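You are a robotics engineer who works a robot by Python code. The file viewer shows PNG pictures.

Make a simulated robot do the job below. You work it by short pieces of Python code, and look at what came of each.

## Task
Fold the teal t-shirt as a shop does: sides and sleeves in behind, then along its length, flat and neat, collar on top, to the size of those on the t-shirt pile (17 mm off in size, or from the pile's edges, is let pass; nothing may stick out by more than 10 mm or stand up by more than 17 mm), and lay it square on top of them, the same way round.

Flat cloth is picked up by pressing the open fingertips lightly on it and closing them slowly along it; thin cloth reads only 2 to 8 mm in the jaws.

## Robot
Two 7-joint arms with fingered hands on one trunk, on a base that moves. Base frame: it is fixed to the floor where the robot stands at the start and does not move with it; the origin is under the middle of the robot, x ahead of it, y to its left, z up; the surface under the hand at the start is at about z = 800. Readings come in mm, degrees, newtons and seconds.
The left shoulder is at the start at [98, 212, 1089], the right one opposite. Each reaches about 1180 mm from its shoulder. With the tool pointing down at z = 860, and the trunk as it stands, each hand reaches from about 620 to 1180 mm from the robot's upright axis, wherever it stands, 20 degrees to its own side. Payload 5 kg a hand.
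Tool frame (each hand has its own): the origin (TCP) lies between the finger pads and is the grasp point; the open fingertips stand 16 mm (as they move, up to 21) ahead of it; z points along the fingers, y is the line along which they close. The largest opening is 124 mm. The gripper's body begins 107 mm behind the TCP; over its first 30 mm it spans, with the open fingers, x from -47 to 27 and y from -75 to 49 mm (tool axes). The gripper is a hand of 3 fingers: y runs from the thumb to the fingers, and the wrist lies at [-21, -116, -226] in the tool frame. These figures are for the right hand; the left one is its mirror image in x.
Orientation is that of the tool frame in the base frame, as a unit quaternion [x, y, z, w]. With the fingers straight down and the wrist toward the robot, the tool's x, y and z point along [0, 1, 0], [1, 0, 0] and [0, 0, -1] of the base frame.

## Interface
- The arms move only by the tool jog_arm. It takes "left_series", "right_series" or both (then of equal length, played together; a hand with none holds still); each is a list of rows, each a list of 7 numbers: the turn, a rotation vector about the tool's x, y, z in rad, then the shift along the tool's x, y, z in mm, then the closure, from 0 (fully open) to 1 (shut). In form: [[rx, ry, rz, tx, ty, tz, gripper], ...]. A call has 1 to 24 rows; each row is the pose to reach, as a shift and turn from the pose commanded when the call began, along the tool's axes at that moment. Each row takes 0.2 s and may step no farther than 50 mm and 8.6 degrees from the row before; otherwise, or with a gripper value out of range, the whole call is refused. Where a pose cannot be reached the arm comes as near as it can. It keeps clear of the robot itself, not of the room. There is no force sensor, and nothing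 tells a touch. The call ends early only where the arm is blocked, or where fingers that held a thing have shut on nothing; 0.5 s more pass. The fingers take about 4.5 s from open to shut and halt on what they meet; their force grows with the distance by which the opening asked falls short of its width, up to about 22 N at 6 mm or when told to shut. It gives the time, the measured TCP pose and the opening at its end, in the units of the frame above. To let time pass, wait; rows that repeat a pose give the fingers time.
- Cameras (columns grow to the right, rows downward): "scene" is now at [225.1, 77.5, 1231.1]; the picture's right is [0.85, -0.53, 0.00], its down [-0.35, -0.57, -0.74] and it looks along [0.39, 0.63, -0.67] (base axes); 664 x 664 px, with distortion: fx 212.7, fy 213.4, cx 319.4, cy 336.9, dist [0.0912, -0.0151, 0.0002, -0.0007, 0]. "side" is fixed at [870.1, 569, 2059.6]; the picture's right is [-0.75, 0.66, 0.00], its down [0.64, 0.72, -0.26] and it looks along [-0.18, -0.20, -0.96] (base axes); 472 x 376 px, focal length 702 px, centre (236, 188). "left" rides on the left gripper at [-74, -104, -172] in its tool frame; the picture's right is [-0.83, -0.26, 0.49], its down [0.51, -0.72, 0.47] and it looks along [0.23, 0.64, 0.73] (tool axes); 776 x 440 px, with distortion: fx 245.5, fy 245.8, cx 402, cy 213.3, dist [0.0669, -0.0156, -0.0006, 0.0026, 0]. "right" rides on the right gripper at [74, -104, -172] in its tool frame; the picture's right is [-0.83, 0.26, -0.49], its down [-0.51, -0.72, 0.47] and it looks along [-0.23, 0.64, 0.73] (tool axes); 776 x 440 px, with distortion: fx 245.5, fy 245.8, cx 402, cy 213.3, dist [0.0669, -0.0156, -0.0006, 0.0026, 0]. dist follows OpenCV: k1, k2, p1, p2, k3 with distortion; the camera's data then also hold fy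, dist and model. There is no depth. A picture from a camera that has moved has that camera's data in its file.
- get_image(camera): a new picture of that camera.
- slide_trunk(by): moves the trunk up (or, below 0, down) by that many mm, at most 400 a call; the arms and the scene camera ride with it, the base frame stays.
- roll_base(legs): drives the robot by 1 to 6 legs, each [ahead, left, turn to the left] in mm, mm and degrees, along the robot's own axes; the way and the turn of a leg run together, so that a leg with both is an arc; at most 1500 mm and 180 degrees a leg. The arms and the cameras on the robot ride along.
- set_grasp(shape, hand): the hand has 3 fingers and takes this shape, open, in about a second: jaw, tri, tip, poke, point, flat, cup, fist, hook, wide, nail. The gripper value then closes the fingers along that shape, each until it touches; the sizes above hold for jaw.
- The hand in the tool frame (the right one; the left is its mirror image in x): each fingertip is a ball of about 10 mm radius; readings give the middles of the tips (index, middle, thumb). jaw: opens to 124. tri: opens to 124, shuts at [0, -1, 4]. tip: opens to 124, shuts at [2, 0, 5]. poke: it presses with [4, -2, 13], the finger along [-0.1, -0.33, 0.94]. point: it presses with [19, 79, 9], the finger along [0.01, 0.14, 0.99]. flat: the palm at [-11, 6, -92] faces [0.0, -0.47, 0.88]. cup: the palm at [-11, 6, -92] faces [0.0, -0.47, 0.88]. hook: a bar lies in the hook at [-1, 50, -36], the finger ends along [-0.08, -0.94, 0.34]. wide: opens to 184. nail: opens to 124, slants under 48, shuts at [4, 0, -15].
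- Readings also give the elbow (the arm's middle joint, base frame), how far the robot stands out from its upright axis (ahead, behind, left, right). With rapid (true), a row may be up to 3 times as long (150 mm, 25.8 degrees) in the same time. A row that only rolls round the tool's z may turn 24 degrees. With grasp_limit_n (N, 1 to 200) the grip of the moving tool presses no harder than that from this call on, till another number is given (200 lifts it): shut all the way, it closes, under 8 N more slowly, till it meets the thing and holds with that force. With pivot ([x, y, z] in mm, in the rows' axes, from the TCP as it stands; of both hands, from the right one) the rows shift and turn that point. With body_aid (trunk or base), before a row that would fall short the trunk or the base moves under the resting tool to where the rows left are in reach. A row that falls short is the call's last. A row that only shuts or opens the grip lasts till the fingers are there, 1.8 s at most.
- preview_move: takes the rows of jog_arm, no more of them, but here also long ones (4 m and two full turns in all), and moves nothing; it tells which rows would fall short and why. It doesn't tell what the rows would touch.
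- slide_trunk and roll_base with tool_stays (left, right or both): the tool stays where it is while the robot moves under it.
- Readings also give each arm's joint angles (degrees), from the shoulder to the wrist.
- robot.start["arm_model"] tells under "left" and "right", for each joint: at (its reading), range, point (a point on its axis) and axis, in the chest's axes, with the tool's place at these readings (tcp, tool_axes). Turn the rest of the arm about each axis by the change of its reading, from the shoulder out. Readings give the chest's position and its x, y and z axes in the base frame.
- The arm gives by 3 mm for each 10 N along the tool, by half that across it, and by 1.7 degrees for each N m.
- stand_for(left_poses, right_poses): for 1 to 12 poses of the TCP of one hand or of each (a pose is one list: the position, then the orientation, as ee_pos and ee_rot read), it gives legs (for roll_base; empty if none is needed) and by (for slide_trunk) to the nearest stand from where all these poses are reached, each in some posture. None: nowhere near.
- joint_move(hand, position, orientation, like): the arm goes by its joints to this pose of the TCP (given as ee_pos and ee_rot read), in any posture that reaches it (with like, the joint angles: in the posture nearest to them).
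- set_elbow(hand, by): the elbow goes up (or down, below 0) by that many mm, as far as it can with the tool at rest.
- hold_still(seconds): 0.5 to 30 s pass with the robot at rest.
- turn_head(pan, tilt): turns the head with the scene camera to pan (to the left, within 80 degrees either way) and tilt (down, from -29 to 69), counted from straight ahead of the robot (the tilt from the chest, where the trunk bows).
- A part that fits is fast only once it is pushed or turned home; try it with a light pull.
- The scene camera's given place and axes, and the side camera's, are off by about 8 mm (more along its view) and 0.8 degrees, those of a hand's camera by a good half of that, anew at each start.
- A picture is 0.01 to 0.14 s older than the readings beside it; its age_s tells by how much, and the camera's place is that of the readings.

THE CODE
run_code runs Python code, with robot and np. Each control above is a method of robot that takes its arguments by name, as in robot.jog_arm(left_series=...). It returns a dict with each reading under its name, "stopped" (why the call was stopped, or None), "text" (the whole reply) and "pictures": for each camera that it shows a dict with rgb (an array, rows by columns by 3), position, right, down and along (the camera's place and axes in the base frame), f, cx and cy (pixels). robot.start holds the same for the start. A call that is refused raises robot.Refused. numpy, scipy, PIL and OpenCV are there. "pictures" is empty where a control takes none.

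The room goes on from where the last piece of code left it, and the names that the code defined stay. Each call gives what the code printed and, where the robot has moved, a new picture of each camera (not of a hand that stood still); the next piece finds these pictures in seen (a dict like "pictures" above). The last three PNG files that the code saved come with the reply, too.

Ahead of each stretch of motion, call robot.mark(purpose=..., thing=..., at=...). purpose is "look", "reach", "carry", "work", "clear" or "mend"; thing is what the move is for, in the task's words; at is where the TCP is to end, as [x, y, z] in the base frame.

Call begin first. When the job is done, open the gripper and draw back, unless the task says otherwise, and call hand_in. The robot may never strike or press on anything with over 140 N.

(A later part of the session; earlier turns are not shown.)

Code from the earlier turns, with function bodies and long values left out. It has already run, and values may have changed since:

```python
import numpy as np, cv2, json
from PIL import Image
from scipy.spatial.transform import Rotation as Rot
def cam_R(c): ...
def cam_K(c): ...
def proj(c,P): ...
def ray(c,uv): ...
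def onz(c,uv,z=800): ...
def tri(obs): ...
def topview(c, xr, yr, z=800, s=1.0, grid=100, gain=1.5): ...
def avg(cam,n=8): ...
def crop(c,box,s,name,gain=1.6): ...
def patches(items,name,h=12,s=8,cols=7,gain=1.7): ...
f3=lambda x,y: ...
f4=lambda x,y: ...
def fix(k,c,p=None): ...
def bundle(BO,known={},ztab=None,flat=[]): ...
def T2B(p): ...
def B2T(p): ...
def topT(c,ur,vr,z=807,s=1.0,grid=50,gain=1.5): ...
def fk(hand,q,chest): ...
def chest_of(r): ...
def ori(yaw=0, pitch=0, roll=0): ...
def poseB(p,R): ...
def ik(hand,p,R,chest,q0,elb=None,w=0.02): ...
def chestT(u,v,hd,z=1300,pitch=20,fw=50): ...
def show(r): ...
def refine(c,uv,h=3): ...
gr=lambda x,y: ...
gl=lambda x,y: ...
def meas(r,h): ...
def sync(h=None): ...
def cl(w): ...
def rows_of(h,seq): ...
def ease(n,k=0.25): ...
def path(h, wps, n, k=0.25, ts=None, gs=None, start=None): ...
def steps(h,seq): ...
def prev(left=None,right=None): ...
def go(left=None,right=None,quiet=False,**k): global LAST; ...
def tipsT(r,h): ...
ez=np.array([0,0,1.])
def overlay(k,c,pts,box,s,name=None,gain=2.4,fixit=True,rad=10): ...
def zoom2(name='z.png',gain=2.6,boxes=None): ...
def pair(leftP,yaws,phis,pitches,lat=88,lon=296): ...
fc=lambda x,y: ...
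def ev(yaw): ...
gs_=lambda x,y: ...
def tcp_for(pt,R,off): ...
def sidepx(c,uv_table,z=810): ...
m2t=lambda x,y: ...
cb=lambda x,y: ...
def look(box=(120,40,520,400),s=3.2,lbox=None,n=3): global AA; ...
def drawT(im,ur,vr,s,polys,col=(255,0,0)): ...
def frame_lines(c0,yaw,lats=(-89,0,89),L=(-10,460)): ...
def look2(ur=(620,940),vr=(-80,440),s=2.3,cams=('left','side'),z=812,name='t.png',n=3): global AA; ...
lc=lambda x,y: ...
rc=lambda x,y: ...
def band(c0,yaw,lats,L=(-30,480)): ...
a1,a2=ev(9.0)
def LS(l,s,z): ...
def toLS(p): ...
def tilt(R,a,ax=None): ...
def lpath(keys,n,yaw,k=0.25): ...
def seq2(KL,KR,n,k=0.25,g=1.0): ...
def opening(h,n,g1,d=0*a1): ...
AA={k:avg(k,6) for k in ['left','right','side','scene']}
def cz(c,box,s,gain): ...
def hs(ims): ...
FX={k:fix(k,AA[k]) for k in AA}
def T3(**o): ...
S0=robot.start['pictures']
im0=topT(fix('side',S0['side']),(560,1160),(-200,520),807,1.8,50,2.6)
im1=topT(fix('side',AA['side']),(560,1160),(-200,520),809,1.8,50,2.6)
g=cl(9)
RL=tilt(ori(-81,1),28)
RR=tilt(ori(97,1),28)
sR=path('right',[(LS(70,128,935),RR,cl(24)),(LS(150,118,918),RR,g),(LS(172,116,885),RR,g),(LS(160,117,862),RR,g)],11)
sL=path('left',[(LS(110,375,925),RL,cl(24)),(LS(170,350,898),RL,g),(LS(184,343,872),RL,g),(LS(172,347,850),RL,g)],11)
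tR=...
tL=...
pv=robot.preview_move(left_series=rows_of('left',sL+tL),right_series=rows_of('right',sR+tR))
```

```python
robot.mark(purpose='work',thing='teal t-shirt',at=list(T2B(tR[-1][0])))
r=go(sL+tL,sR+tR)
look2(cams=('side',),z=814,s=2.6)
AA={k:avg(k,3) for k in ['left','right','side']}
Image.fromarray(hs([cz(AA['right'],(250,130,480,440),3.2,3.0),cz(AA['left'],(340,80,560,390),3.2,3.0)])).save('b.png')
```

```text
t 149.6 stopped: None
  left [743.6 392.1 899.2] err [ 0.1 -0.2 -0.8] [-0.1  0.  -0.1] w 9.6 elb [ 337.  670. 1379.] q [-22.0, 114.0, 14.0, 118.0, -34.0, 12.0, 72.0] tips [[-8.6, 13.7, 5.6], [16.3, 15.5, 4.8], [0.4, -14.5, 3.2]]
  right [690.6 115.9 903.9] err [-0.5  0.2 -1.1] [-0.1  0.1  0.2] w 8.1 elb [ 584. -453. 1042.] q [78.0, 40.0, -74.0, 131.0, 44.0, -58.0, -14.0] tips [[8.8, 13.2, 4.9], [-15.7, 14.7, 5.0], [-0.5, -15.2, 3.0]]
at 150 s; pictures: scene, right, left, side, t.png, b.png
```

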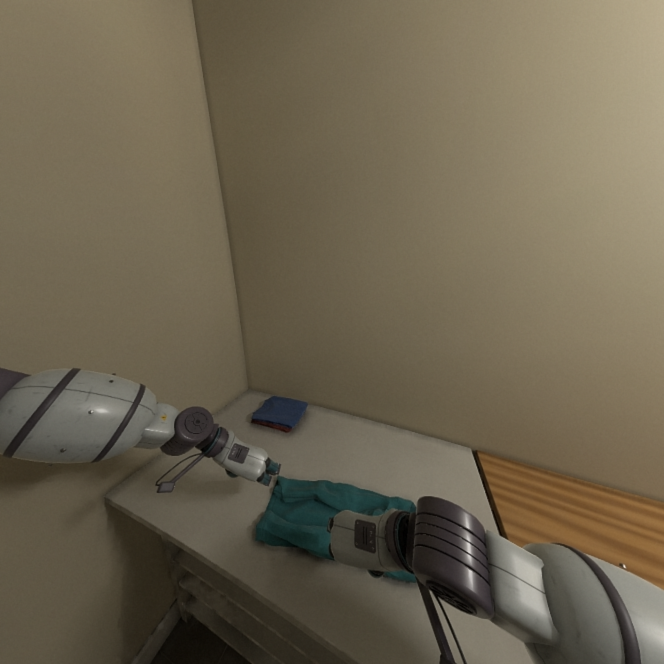

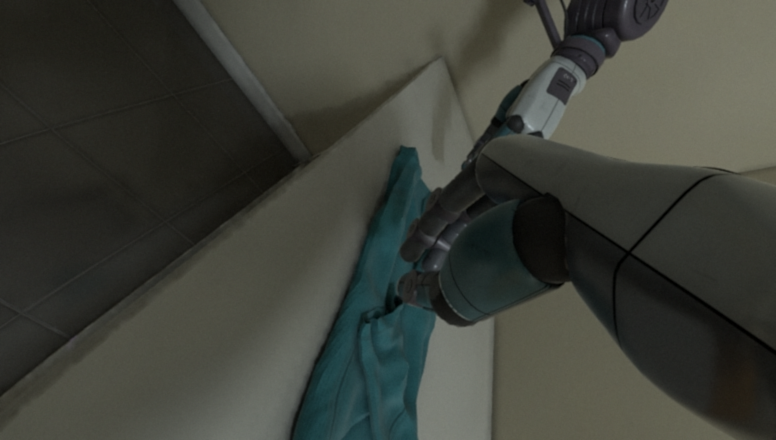

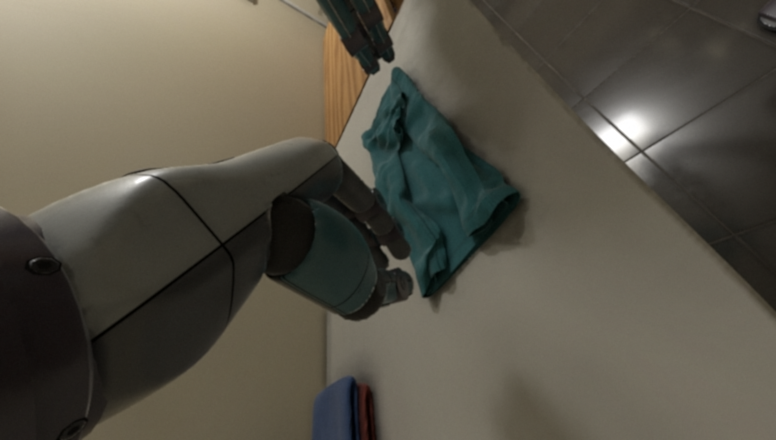

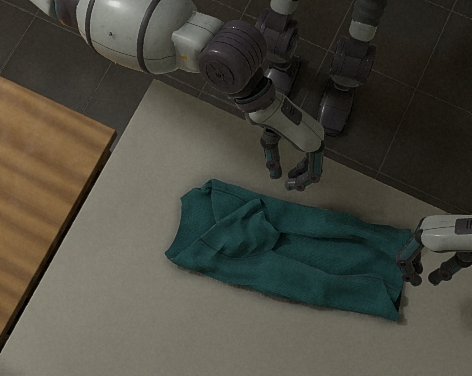

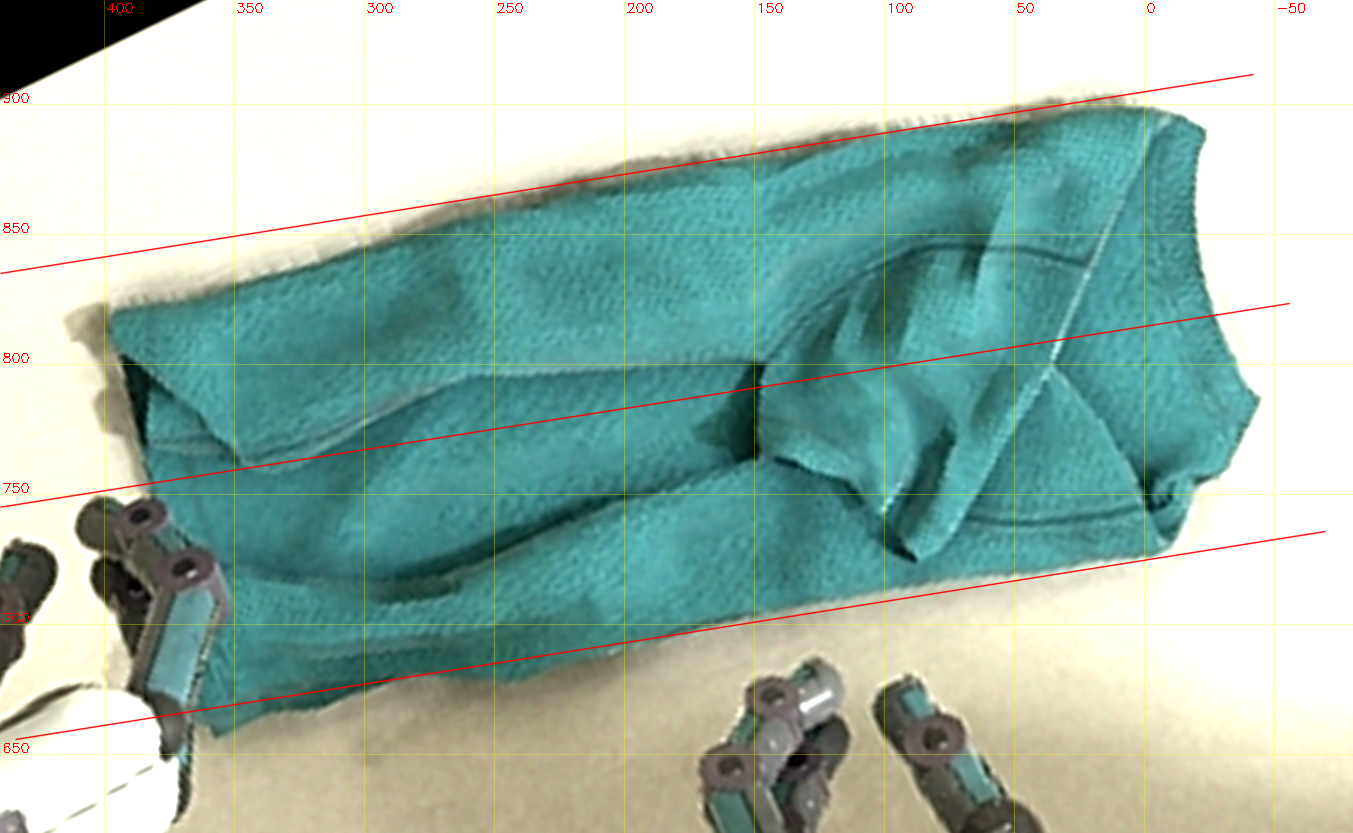

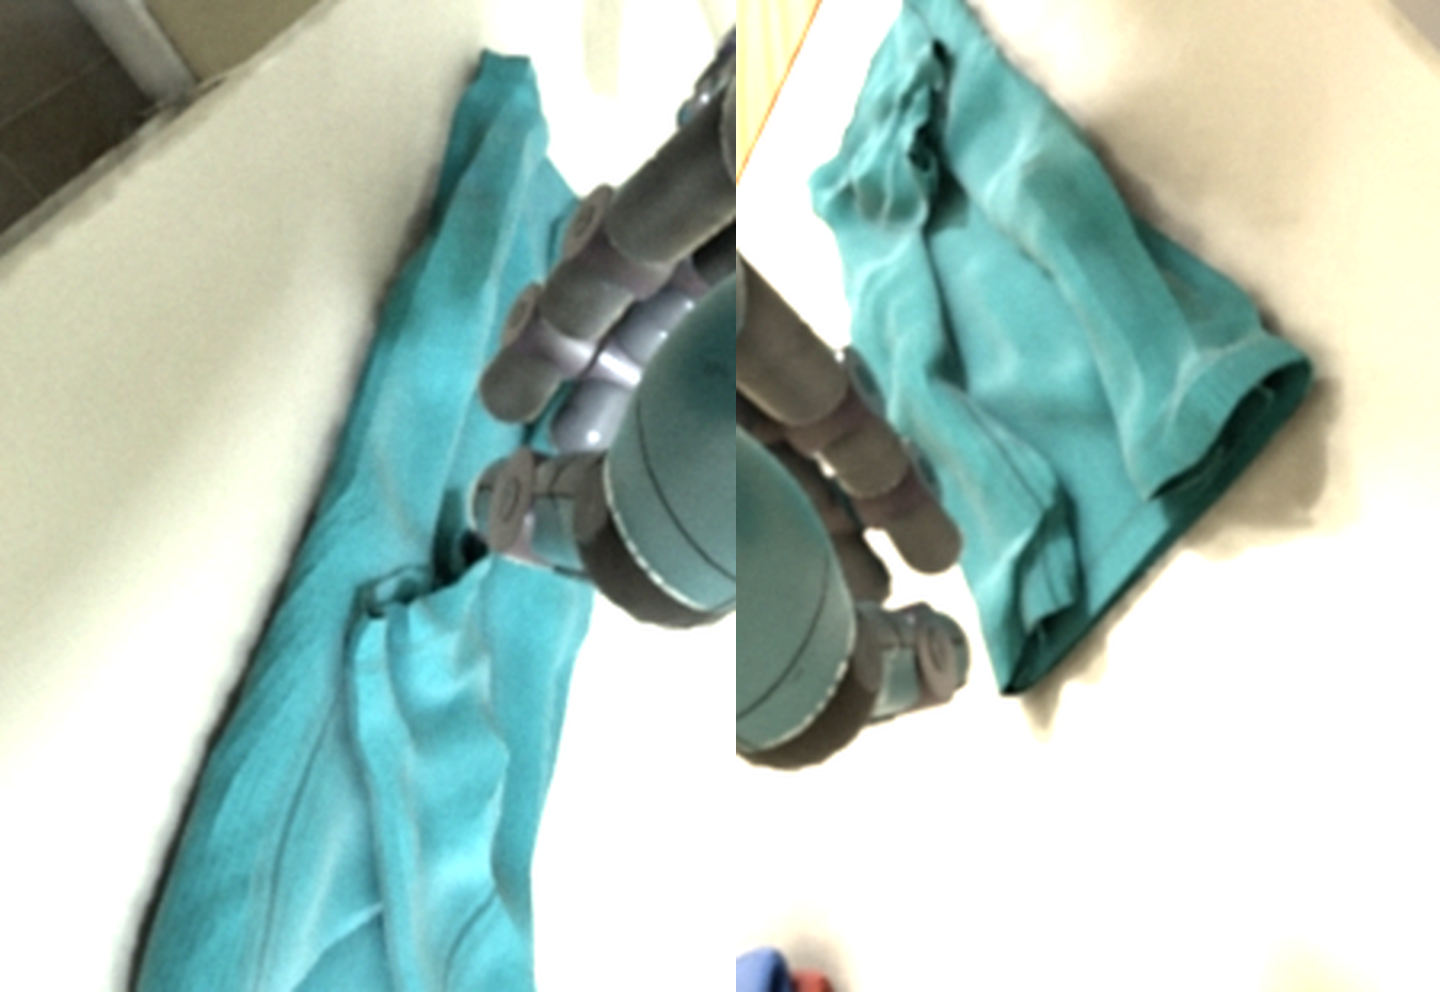

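```python
AA={k:avg(k,6) for k in ['left','right','side','scene']}
FX={k:fix(k,AA[k]) for k in AA}
def T3b(uv,z0=814,**o):
    # first: the point as read in the side top view at height z0
    ps=proj(FX['side'],T2B(np.array([uv[0],uv[1],z0])))
    p,e=tri([(FX['side'],ps)]+[(FX[k],np.array(v)-0.5) for k,v in o.items()]); p=B2T(p); print(p.round(1),toLS(p),e); return p
T3b((724,88),right=(366.3,321.3),left=(403,94))
T3b((742,100),right=(378,318.5))
T3b((800,36),right=(370,413))
Image.fromarray(hs([cz(AA['right'],(320,270,450,440),6,3.0),cz(AA['left'],(350,60,450,190),7.8,3.0)])).save('b.png')
Image.fromarray(cz(AA['side'],(160,170,310,290),8,3.2)).save('a.png')
```

```text
[731.2  91.4 840.8] (np.float64(20.7), np.float64(129.7)) [1.4, 1.9, 2.3]
[746.5 103.1 837.7] (np.float64(37.7), np.float64(138.9)) [1.6, 1.6]
[800.9  39.7 823. ] (np.float64(81.5), np.float64(67.8)) [2.7, 2.7]
at 150 s; pictures: b.png, a.png
```

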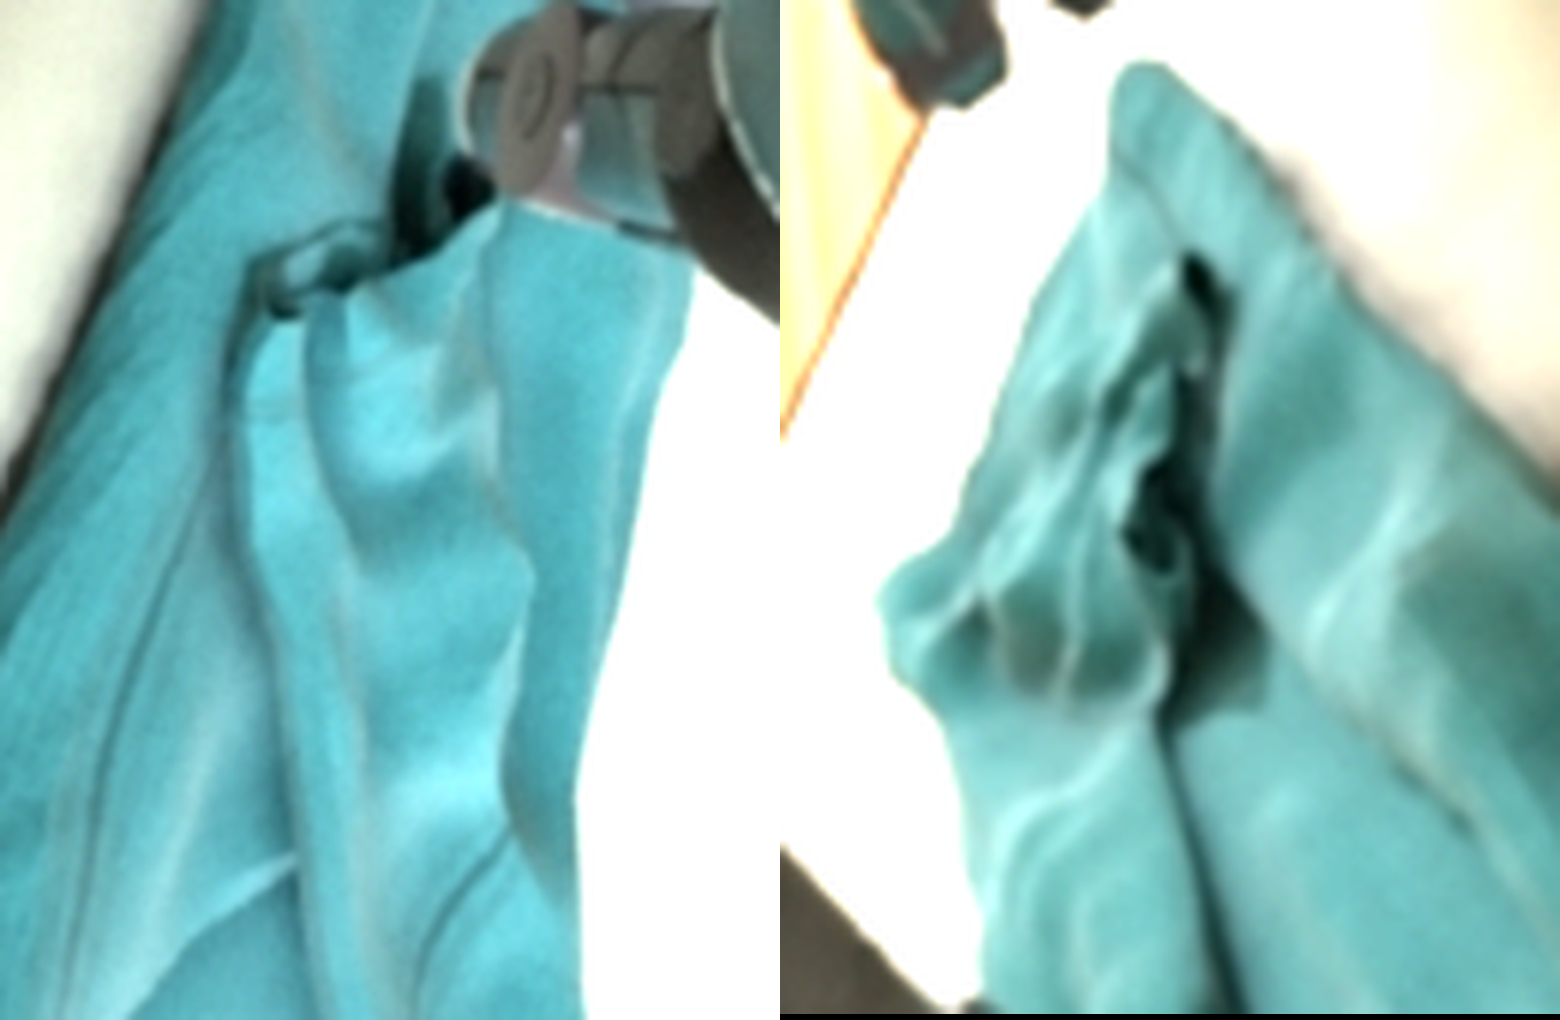

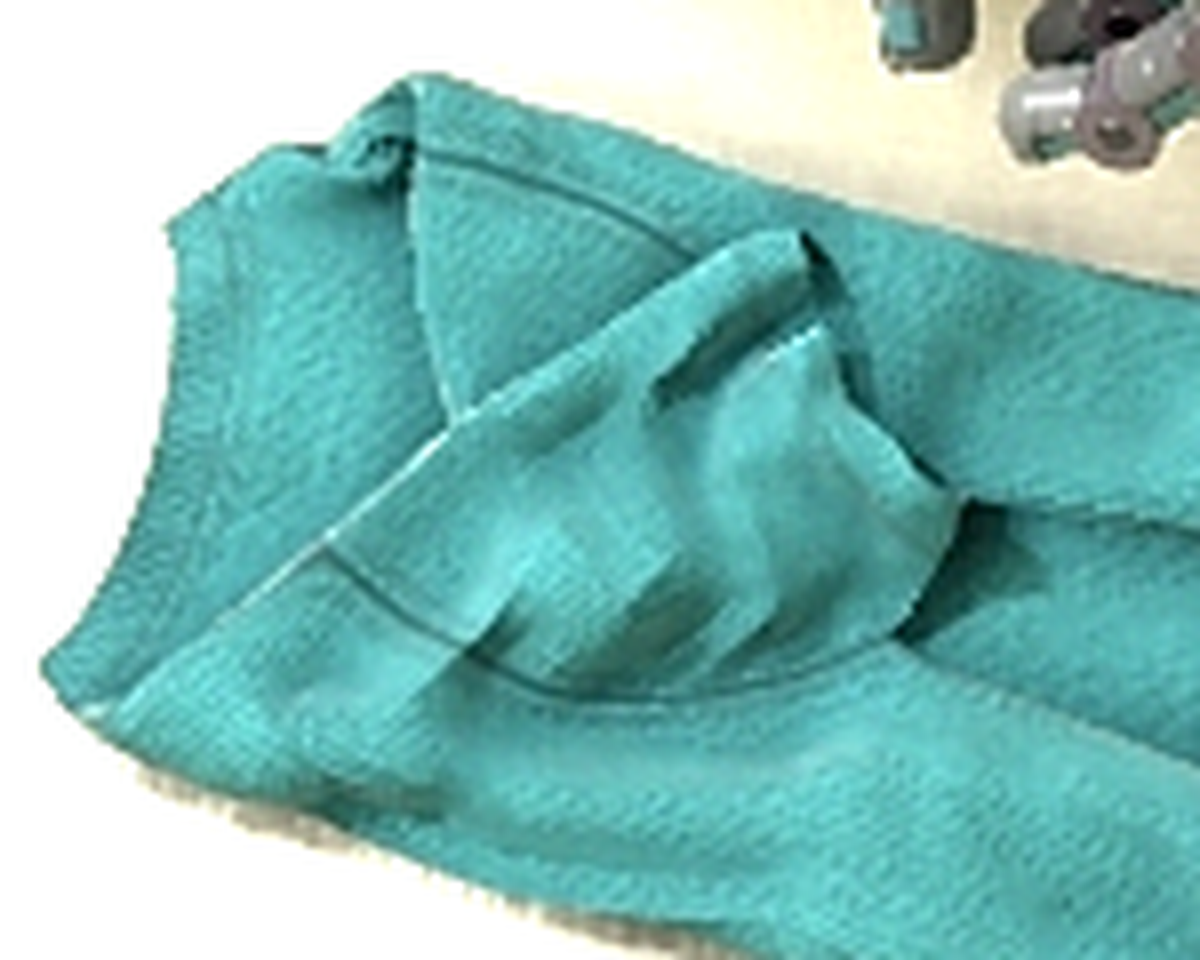

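```python
R57=ori(57,1); d57,_=ev(57.0)
p0=LS(57,140,829)
robot.mark(purpose='work',thing='teal t-shirt',at=list(T2B(p0)))
g9=cl(9)
s1=path('right',[(LS(45,143,885),tilt(ori(66,1),7),g9),(LS(57,140,855),R57,g9),(p0,R57,g9)],10)
n=9
s2=[(p0+d57*7*(i+1)/n,R57,g9+(cl(56)-g9)*(i+1)/n) for i in range(n)]
s2+=[s2[-1]]
gH=cl(34)
RHr=ori(99,1); RHl=ori(-81,1)
s3=path('right',[(s2[-1][0]+28*ez,R57,cl(56)),(LS(45,250,895),ori(78,1),cl(45)),(LS(18,368,885),RHr,gH)],12,start=s2[-1])
sL=path('left',[(LS(133,384,885),RHl,gH)],12)
print(steps('right',s1+s2+s3),steps('left',sL))
print(robot.preview_move(right_series=rows_of('right',s1+s2))['text'])
r=go(right=s1+s2)
robot.mark(purpose='reach',thing='teal t-shirt',at=list(T2B(s3[-1][0])))
print(robot.preview_move(left_series=rows_of('left',sL),right_series=rows_of('right',s3))['text'])
```

```text
(np.float64(33.1), np.float64(6.6)) (np.float64(6.9), np.float64(2.8))
every row is in reach
right fingertips at the last pose, as now bent (base frame): [[660.0, 416.0, 824.0], [683.0, 413.0, 824.0], [663.0, 387.0, 824.0]]
t 155.5 stopped: None
  right [769.9 113.4 828.6] err [ 0.7  0.3 -0.4] [ 0.1 -0.2  0.1] w 51.9 elb [ 576. -412.  991.] q [71.0, 34.0, -66.0, 114.0, 45.0, -64.0, 19.0] tips [[8.5, 32.7, 3.8], [-16.7, 36.1, 3.9], [0.2, -33.3, 2.9]]
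every row is in reach
left fingertips at the last pose, as now bent (base frame): [[601.0, 625.0, 880.0], [623.0, 638.0, 880.0], [594.0, 655.0, 881.0]]
right fingertips at the last pose, as now bent (base frame): [[488.0, 590.0, 880.0], [508.0, 605.0, 880.0], [529.0, 540.0, 881.0]]
at 156 s; pictures: scene, right, side
```

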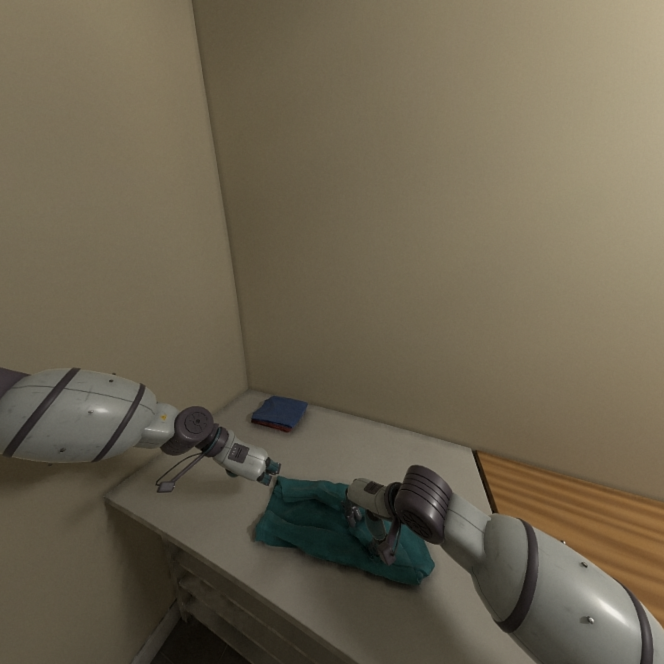

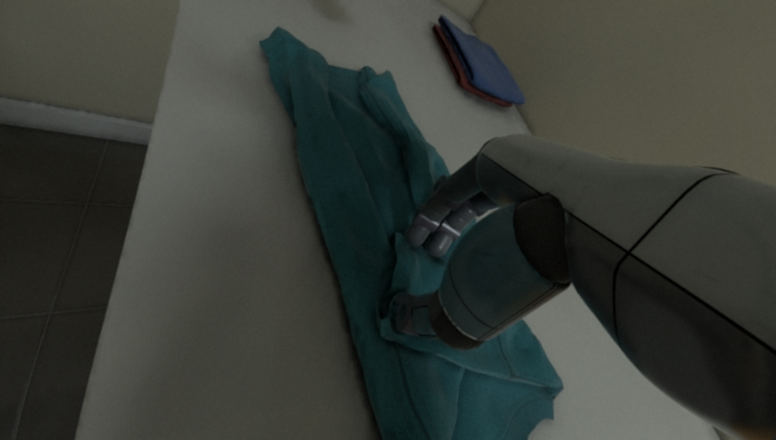

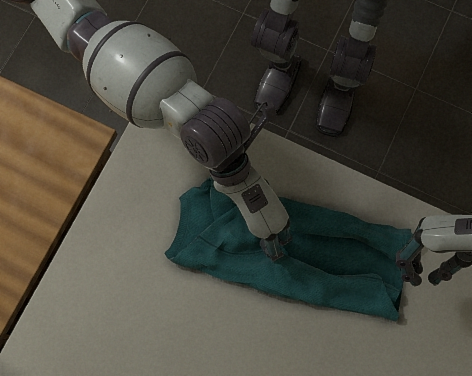

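```python
r=go(sL,s3)
look2(cams=('side',),z=814,s=2.6)
AA={k:avg(k,4) for k in ['left','right','side']}
Image.fromarray(hs([cz(AA['right'],(260,150,500,440),3.2,3.0),cz(AA['left'],(300,30,540,370),3.2,3.0)])).save('b.png')
```

```text
t 158.7 stopped: None
  left [803.1 359.9 884.3] err [ 0.8 -0.2 -0.7] [ 0.3  0.  -0.2] w 33.9 elb [ 485.  592. 1393.] q [-38.0, 132.0, 27.0, 96.0, -16.0, 39.0, 83.0] tips [[-8.8, 26.2, 5.0], [15.5, 26.4, 4.7], [-0.1, -25.9, 3.4]]
  right [691.8 326.5 885.1] err [0.6 0.2 0.1] [ 0.1  0.2 -0. ] w 30.9 elb [ 658. -217. 1023.] q [83.0, 11.0, -73.0, 98.0, 70.0, -67.0, -16.0] tips [[9.3, 26.0, 5.3], [-14.9, 25.9, 5.3], [0.5, -27.9, 4.4]]
at 159 s; pictures: scene, right, left, side, t.png, b.png
```

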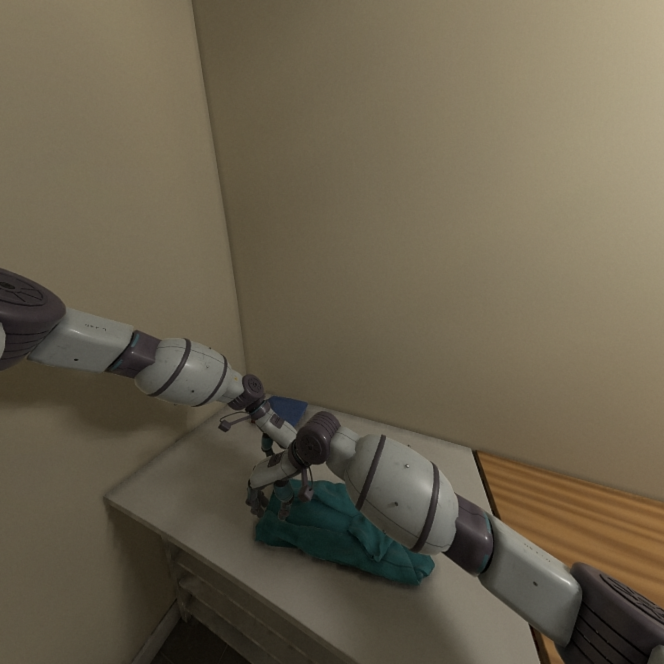

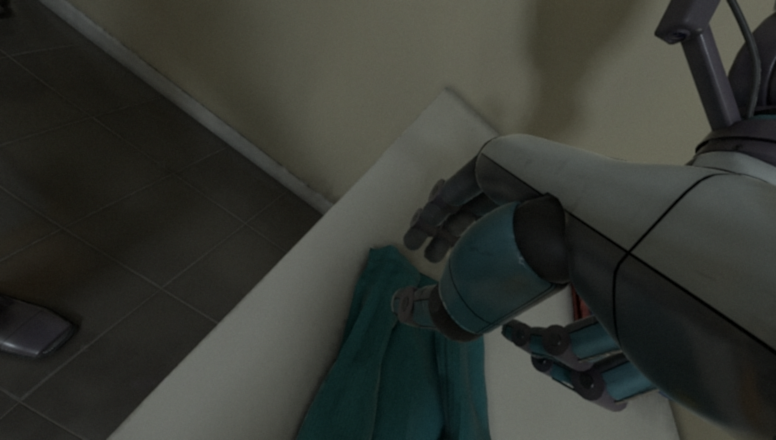

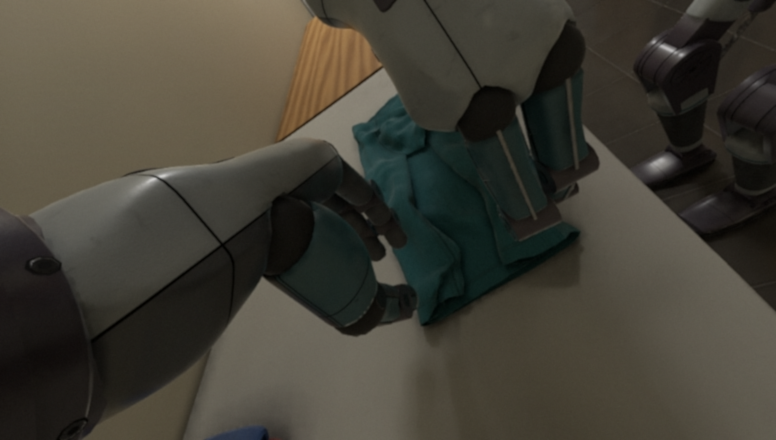

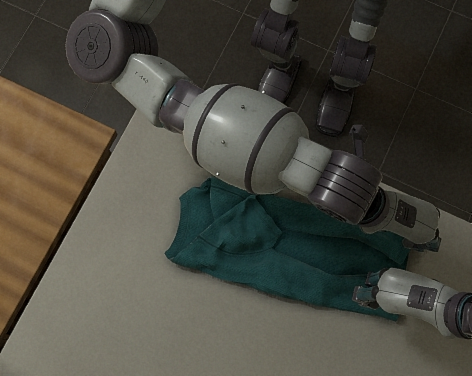

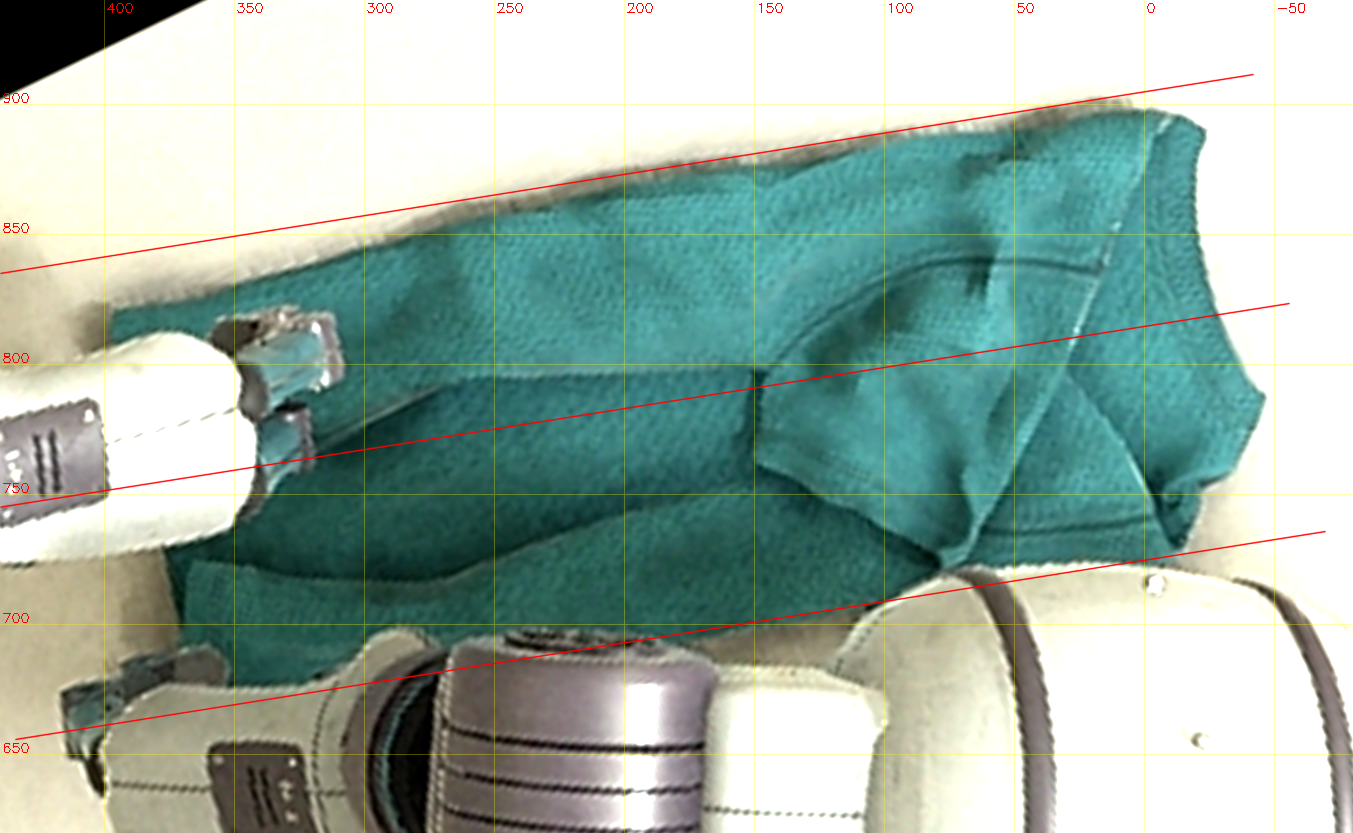

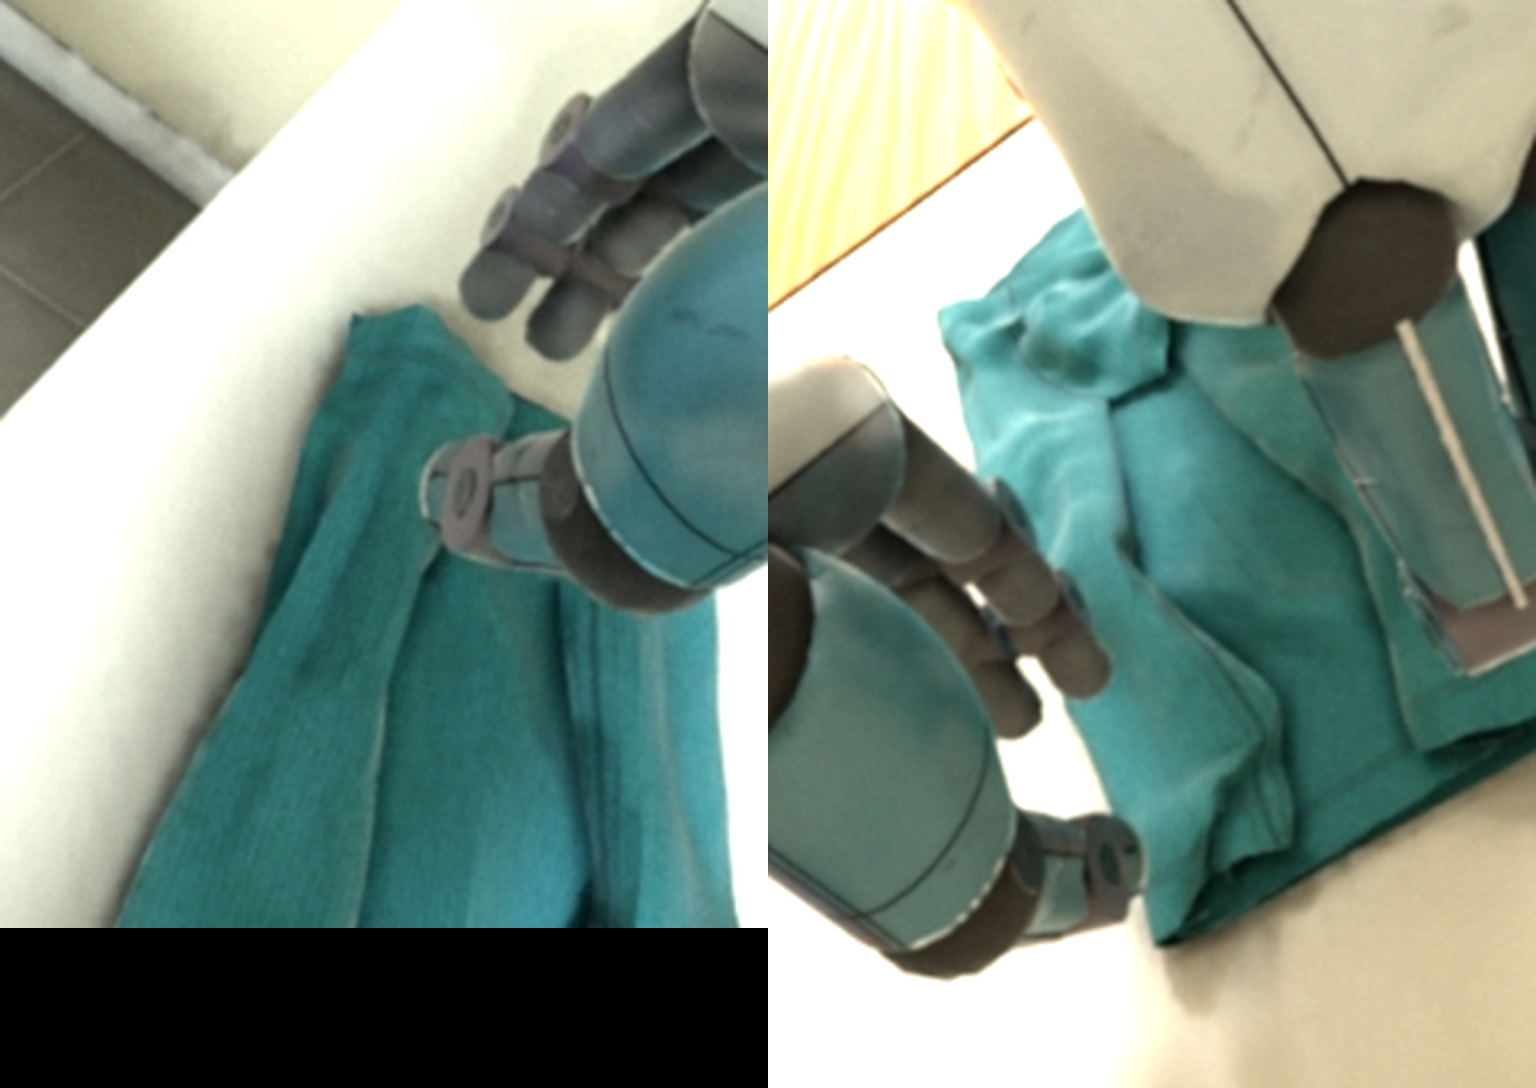

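```python
for h in ['left','right']:
    print(h,[j['range'] for j in robot.start['arm_model'][h]['joints']] if 'joints' in robot.start['arm_model'][h] else robot.start['arm_model'][h].keys())
pLg=LS(133,385,814.5); pRg=LS(17,369,817.5)
def tips_at(h,p,R,w):
    sx=1 if h=='right' else -1
    return [p+R@np.array(t) for t in ([9*sx,w/2+9.5,5],[-16*sx,w/2+9.5,5],[0,-w/2-10,4])]
ims=[]
for h,p,R,box in [('left',pLg,RHl,(380,210,520,350)),('right',pRg,RHr,(330,210,470,350))]:
    pts=[(np.r_[t[:2],812],(255,0,0),10) for t in tips_at(h,p,R,34)]
    pts+=[(LS(l,s,806),(255,255,0),0) for l in (0,50,100,150) for s in (350,400)]
    ims.append(overlay(h,AA[h],pts,box,5.5,gain=3.2))
Image.fromarray(np.hstack(ims)).save('b.png')
def foldkeys(sL0,sR0,sf,sE,zE,lean,lL=133,lR=17):
    out={}
    for h,s0,l,yaw,sg in [('left',sL0,lL,-81,-1),('right',sR0,lR,99,1)]:
        W=[]
        for th,pt in [(20,0),(50,0),(90,8),(130,20),(158,lean*0.9),(180,lean)]:
            t=np.radians(th); rx=(s0-sf) if th<=90 else (sf-sE)
            W.append((LS(l,sf+rx*np.cos(t),818+(zE-818)*th/180+128*np.sin(t)),ori(yaw,1+sg*pt),1.0))
        out[h]=W
    return out
W=foldkeys(420,404,230,60,850,35)
sL=[(pLg,RHl,1.0)]+path('left',W['left'],22,start=(pLg+35*a2,RHl,1.0)); sR=[(pRg,RHr,1.0)]+path('right',W['right'],22,start=(pRg+35*a2,RHr,1.0))
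print(robot.preview_move(left_series=rows_of('left',sL),right_series=rows_of('right',sR))['text'])
```

```text
left dict_keys(['at', 'range', 'point', 'axis', 'slides', 'tcp', 'tool_axes'])
right dict_keys(['at', 'range', 'point', 'axis', 'slides', 'tcp', 'tool_axes'])
left hand would fall short: row 18, 19, 20, 21, 22, 23 (row 18: joint 1, 2 at its end (1 is at the shoulder); short by 29.0 mm and 5.0 degrees; the last pose is in reach with the trunk moved by -50.0 mm; with body_aid the robot looks for a place from which the rows are in reach)
left fingertips at the last pose, as now bent (base frame): [[774.0, 346.0, 831.0], [795.0, 359.0, 831.0], [759.0, 387.0, 862.0]]
right fingertips at the last pose, as now bent (base frame): [[653.0, 321.0, 861.0], [673.0, 334.0, 861.0], [684.0, 288.0, 830.0]]
at 159 s; pictures: scene, side, b.png
```

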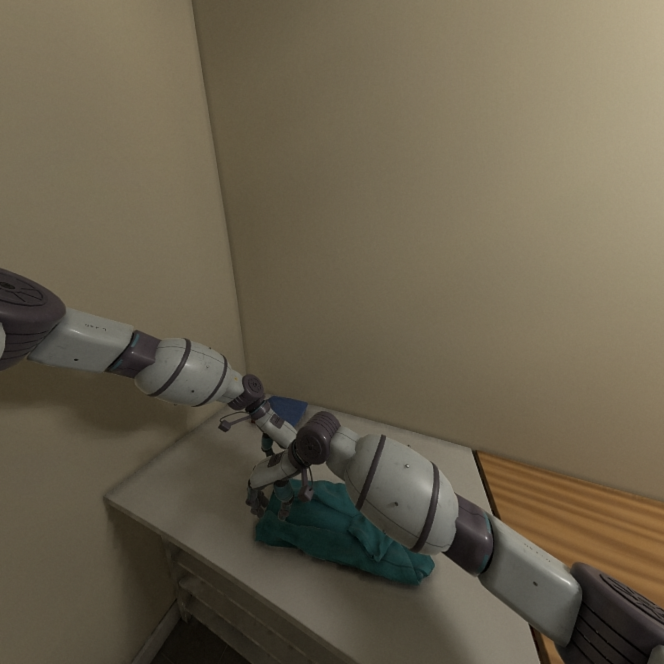

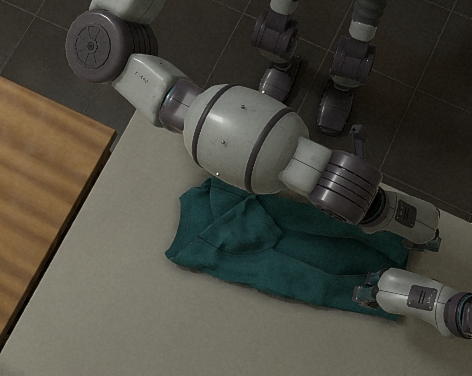

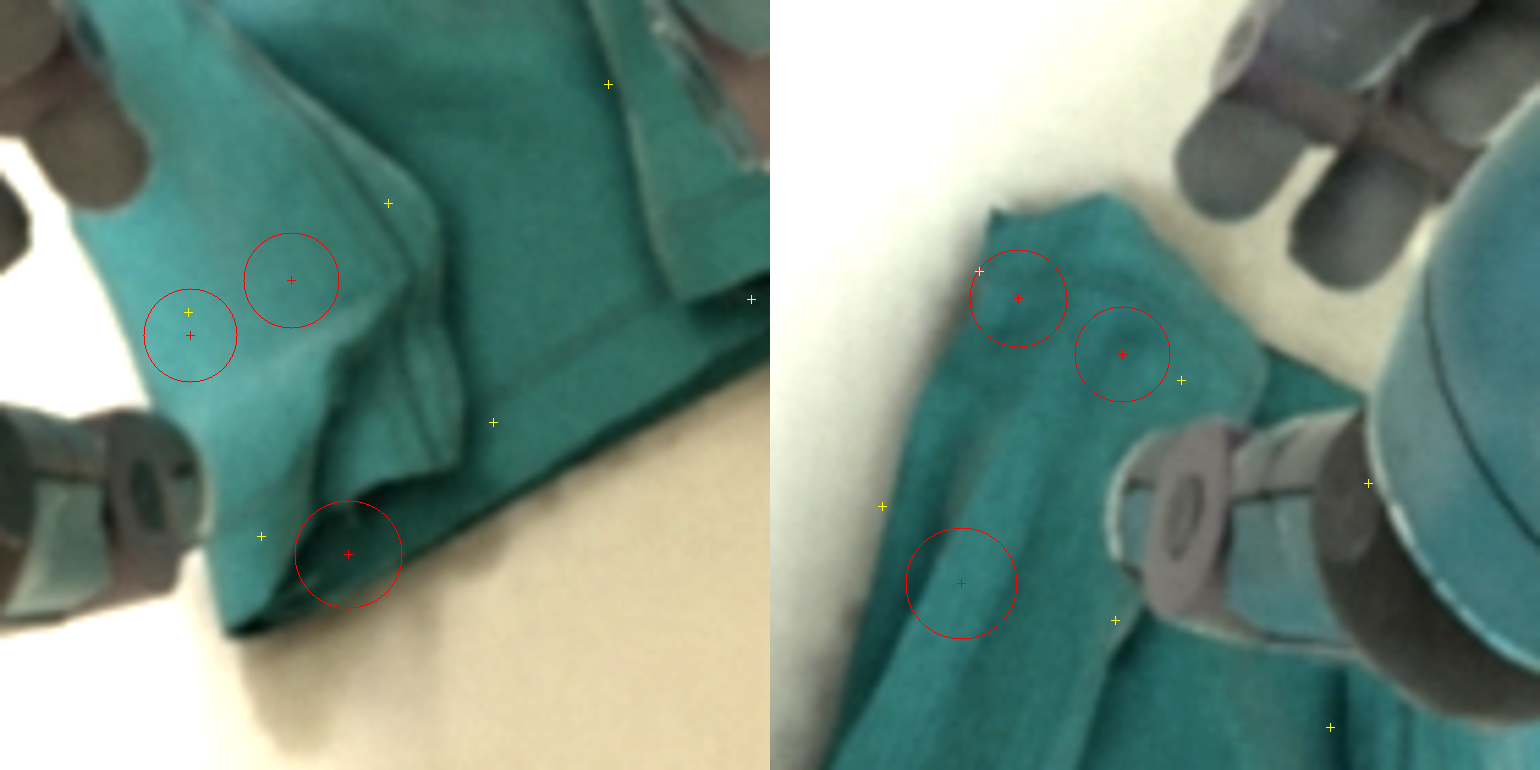

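```python
print(robot.start['arm_model']['left']['range']); print(robot.start['arm_model']['right']['range'])
def foldW(h,s0,l,sf,sE,zE,lean,tl=0,dyaw=0,H=128):
    yaw,sg=(-81,-1) if h=='left' else (99,1)
    W=[]
    for th,f in [(20,0),(50,0.05),(90,0.25),(130,0.6),(158,0.9),(180,1)]:
        t=np.radians(th); rx=(s0-sf) if th<=90 else (sf-sE)
        R=Rot.from_euler('z',dyaw*f,degrees=True).as_matrix()@tilt(ori(yaw,1+sg*lean*f),tl*min(1,th/90))
        W.append((LS(l,sf+rx*np.cos(t),818+(zE-818)*th/180+H*np.sin(t)),R,1.0))
    return W
for lean,tl,dy in [(25,0,0),(15,0,0),(30,15,0),(35,25,0),(25,15,0),(30,10,15),(20,10,0)]:
    sL=[(pLg,RHl,1.0)]+path('left',foldW('left',420,137,230,45,850,lean,tl,dy),22,start=(pLg+35*a2,RHl,1.0))
    pv=robot.preview_move(left_series=rows_of('left',sL)); print(lean,tl,dy,pv['text'].split('\n')[0])
```

```text
[[-66.0, 170.0], [-23.0, 147.0], [-147.0, 147.0], [2.0, 144.0], [-164.0, 164.0], [-115.0, 115.0], [-172.0, 172.0]]
[[-66.0, 170.0], [-23.0, 147.0], [-147.0, 147.0], [2.0, 144.0], [-164.0, 164.0], [-115.0, 115.0], [-172.0, 172.0]]
25 0 0 left hand would fall short: row 18, 19, 20, 21, 22, 23 (row 18: joint 1, 2 at its end (1 is at the shoulder); short by 24.0 mm and 3.0 degrees; the last pose is in reach with the trunk moved by -50.0 mm; with body_aid the robot looks for a place from which the rows are in reach)
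15 0 0 left hand would fall short: row 15, 16, 17, 18, 19, 20, 21, 22, 23 (row 15: the arm would meet the other arm; short by 13.0 mm and 1.0 degrees; the last pose is in reach with the trunk moved by -50.0 mm; with body_aid the robot looks for a place from which the rows are in reach)
30 15 0 left hand would fall short: row 14, 15, 16, 17, 18, 19, 20, 21, 22, 23 (row 14: the arm would meet the other arm; short by 24.0 mm and 2.0 degrees; the last pose is in reach with the trunk moved by 50.0 mm; with body_aid the robot looks for a place from which the rows are in reach)
35 25 0 left hand would fall short: row 11, 12, 13, 14, 15, 16, 17, 18, 19, 20, 21, 22, 23 (row 11: the arm would meet the other arm; short by 16.0 mm and 2.0 degrees; the last pose is in reach with the trunk moved by -100.0 mm; with body_aid the robot looks for a place from which the rows are in reach)
25 15 0 left hand would fall short: row 14, 15, 16, 17, 18, 19, 20, 21, 22, 23 (row 14: the arm would meet the other arm; short by 20.0 mm and 1.0 degrees; the last pose is in reach with the trunk moved by 50.0 mm; with body_aid the robot looks for a place from which the rows are in reach)
30 10 15 left hand would fall short: row 14, 15, 16, 17, 18, 19, 20, 21, 22, 23 (row 14: the arm would meet the other arm; short by 21.0 mm and 2.0 degrees; the last pose is in reach with the trunk moved by -50.0 mm; with body_aid the robot looks for a place from which the rows are in reach)
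20 10 0 left hand would fall short: row 14, 15, 16, 17, 18, 19, 20, 21, 22, 23 (row 14: the arm would meet the other arm; short by 9.0 mm and 1.0 degrees; the last pose is in reach with the trunk moved by 50.0 mm; with body_aid the robot looks for a place from which the rows are in reach)
at 159 s; pictures: scene, side
```

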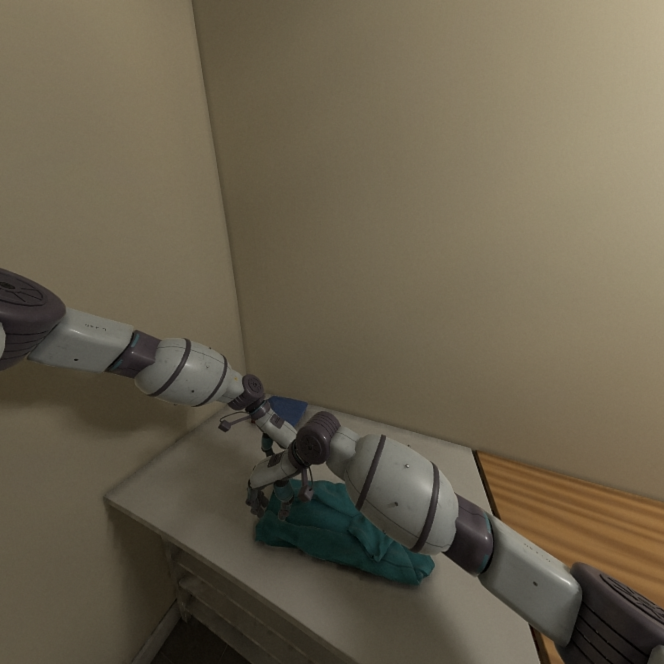

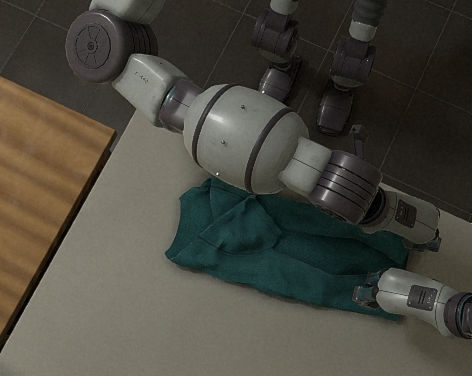

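```python
pLg=LS(137,384,814.5)
def tryfold(D,leanL,tlL,leanR=35,tlR=0,dy=0):
    pre={'left':[(pLg,RHl,1.0),(pLg+D*a2+10*ez,RHl,1.0)],'right':[(pRg,RHr,1.0),(pRg+D*a2+10*ez,RHr,1.0)]}
    d=D-35
    sL=pre['left']+path('left',foldW('left',384+D,137,220+d,45+d,850,leanL,tlL,dy),20,start=pre['left'][-1])
    sR=pre['right']+path('right',foldW('right',369+D,17,220+d,45+d,850,leanR,tlR),20,start=pre['right'][-1])
    pv=robot.preview_move(left_series=rows_of('left',sL),right_series=rows_of('right',sR)); print(D,leanL,tlL,leanR,tlR,dy,[t for t in pv['text'].split('\n') if 'fingertips at' not in t])
for a in [(35,15,0),(35,30,15,35,15),(35,20,10,35,10),(100,30,0),(100,30,10,35,10),(150,30,0),(150,35,10,35,10)]:
    tryfold(*a)
```

```text
35 15 0 35 0 0 ['left hand would fall short: row 18, 19, 20, 21, 22 (row 18: joint 1, 2 at its end (1 is at the shoulder); short by 22.0 mm and 1.0 degrees; the last pose is in reach with the trunk moved by -50.0 mm; with body_aid the robot looks for a place from which the rows are in reach)']
35 30 15 35 15 0 ['left hand would fall short: row 17, 18, 19, 20, 21, 22 (row 17: joint 1, 2 at its end (1 is at the shoulder); short by 4.0 mm and 0.0 degrees; the last pose is in reach with the trunk moved by 50.0 mm; with body_aid the robot looks for a place from which the rows are in reach)']
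35 20 10 35 10 0 ['left hand would fall short: row 18, 19, 20, 21, 22 (row 18: joint 1, 2 at its end (1 is at the shoulder); short by 18.0 mm and 2.0 degrees; the last pose is in reach with the trunk moved by 50.0 mm; with body_aid the robot looks for a place from which the rows are in reach)']
100 30 0 35 0 0 ['left hand would fall short: row 18, 19, 20, 21, 22 (row 18: joint 1, 2 at its end (1 is at the shoulder); short by 8.0 mm and 1.0 degrees; the last pose is in reach with the trunk moved by -50.0 mm; with body_aid the robot looks for a place from which the rows are in reach)']
100 30 10 35 10 0 ['left hand would fall short: row 19, 20, 21, 22 (row 19: joint 1, 2 at its end (1 is at the shoulder); short by 17.0 mm and 2.0 degrees; the last pose is in reach with the trunk moved by 50.0 mm; with body_aid the robot looks for a place from which the rows are in reach)']
150 30 0 35 0 0 ['left hand would fall short: row 20, 21, 22 (row 20: joint 1, 2 at its end (1 is at the shoulder); short by 10.0 mm and 1.0 degrees; the last pose is in reach with the trunk moved by -50.0 mm; with body_aid the robot looks for a place from which the rows are in reach)']
150 35 10 35 10 0 ['left hand would fall short: row 20, 21, 22 (row 20: joint 1, 2 at its end (1 is at the shoulder); short by 10.0 mm and 1.0 degrees; the last pose is in reach with the trunk moved by 50.0 mm; with body_aid the robot looks for a place from which the rows are in reach)']
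at 159 s; pictures: scene, side
```

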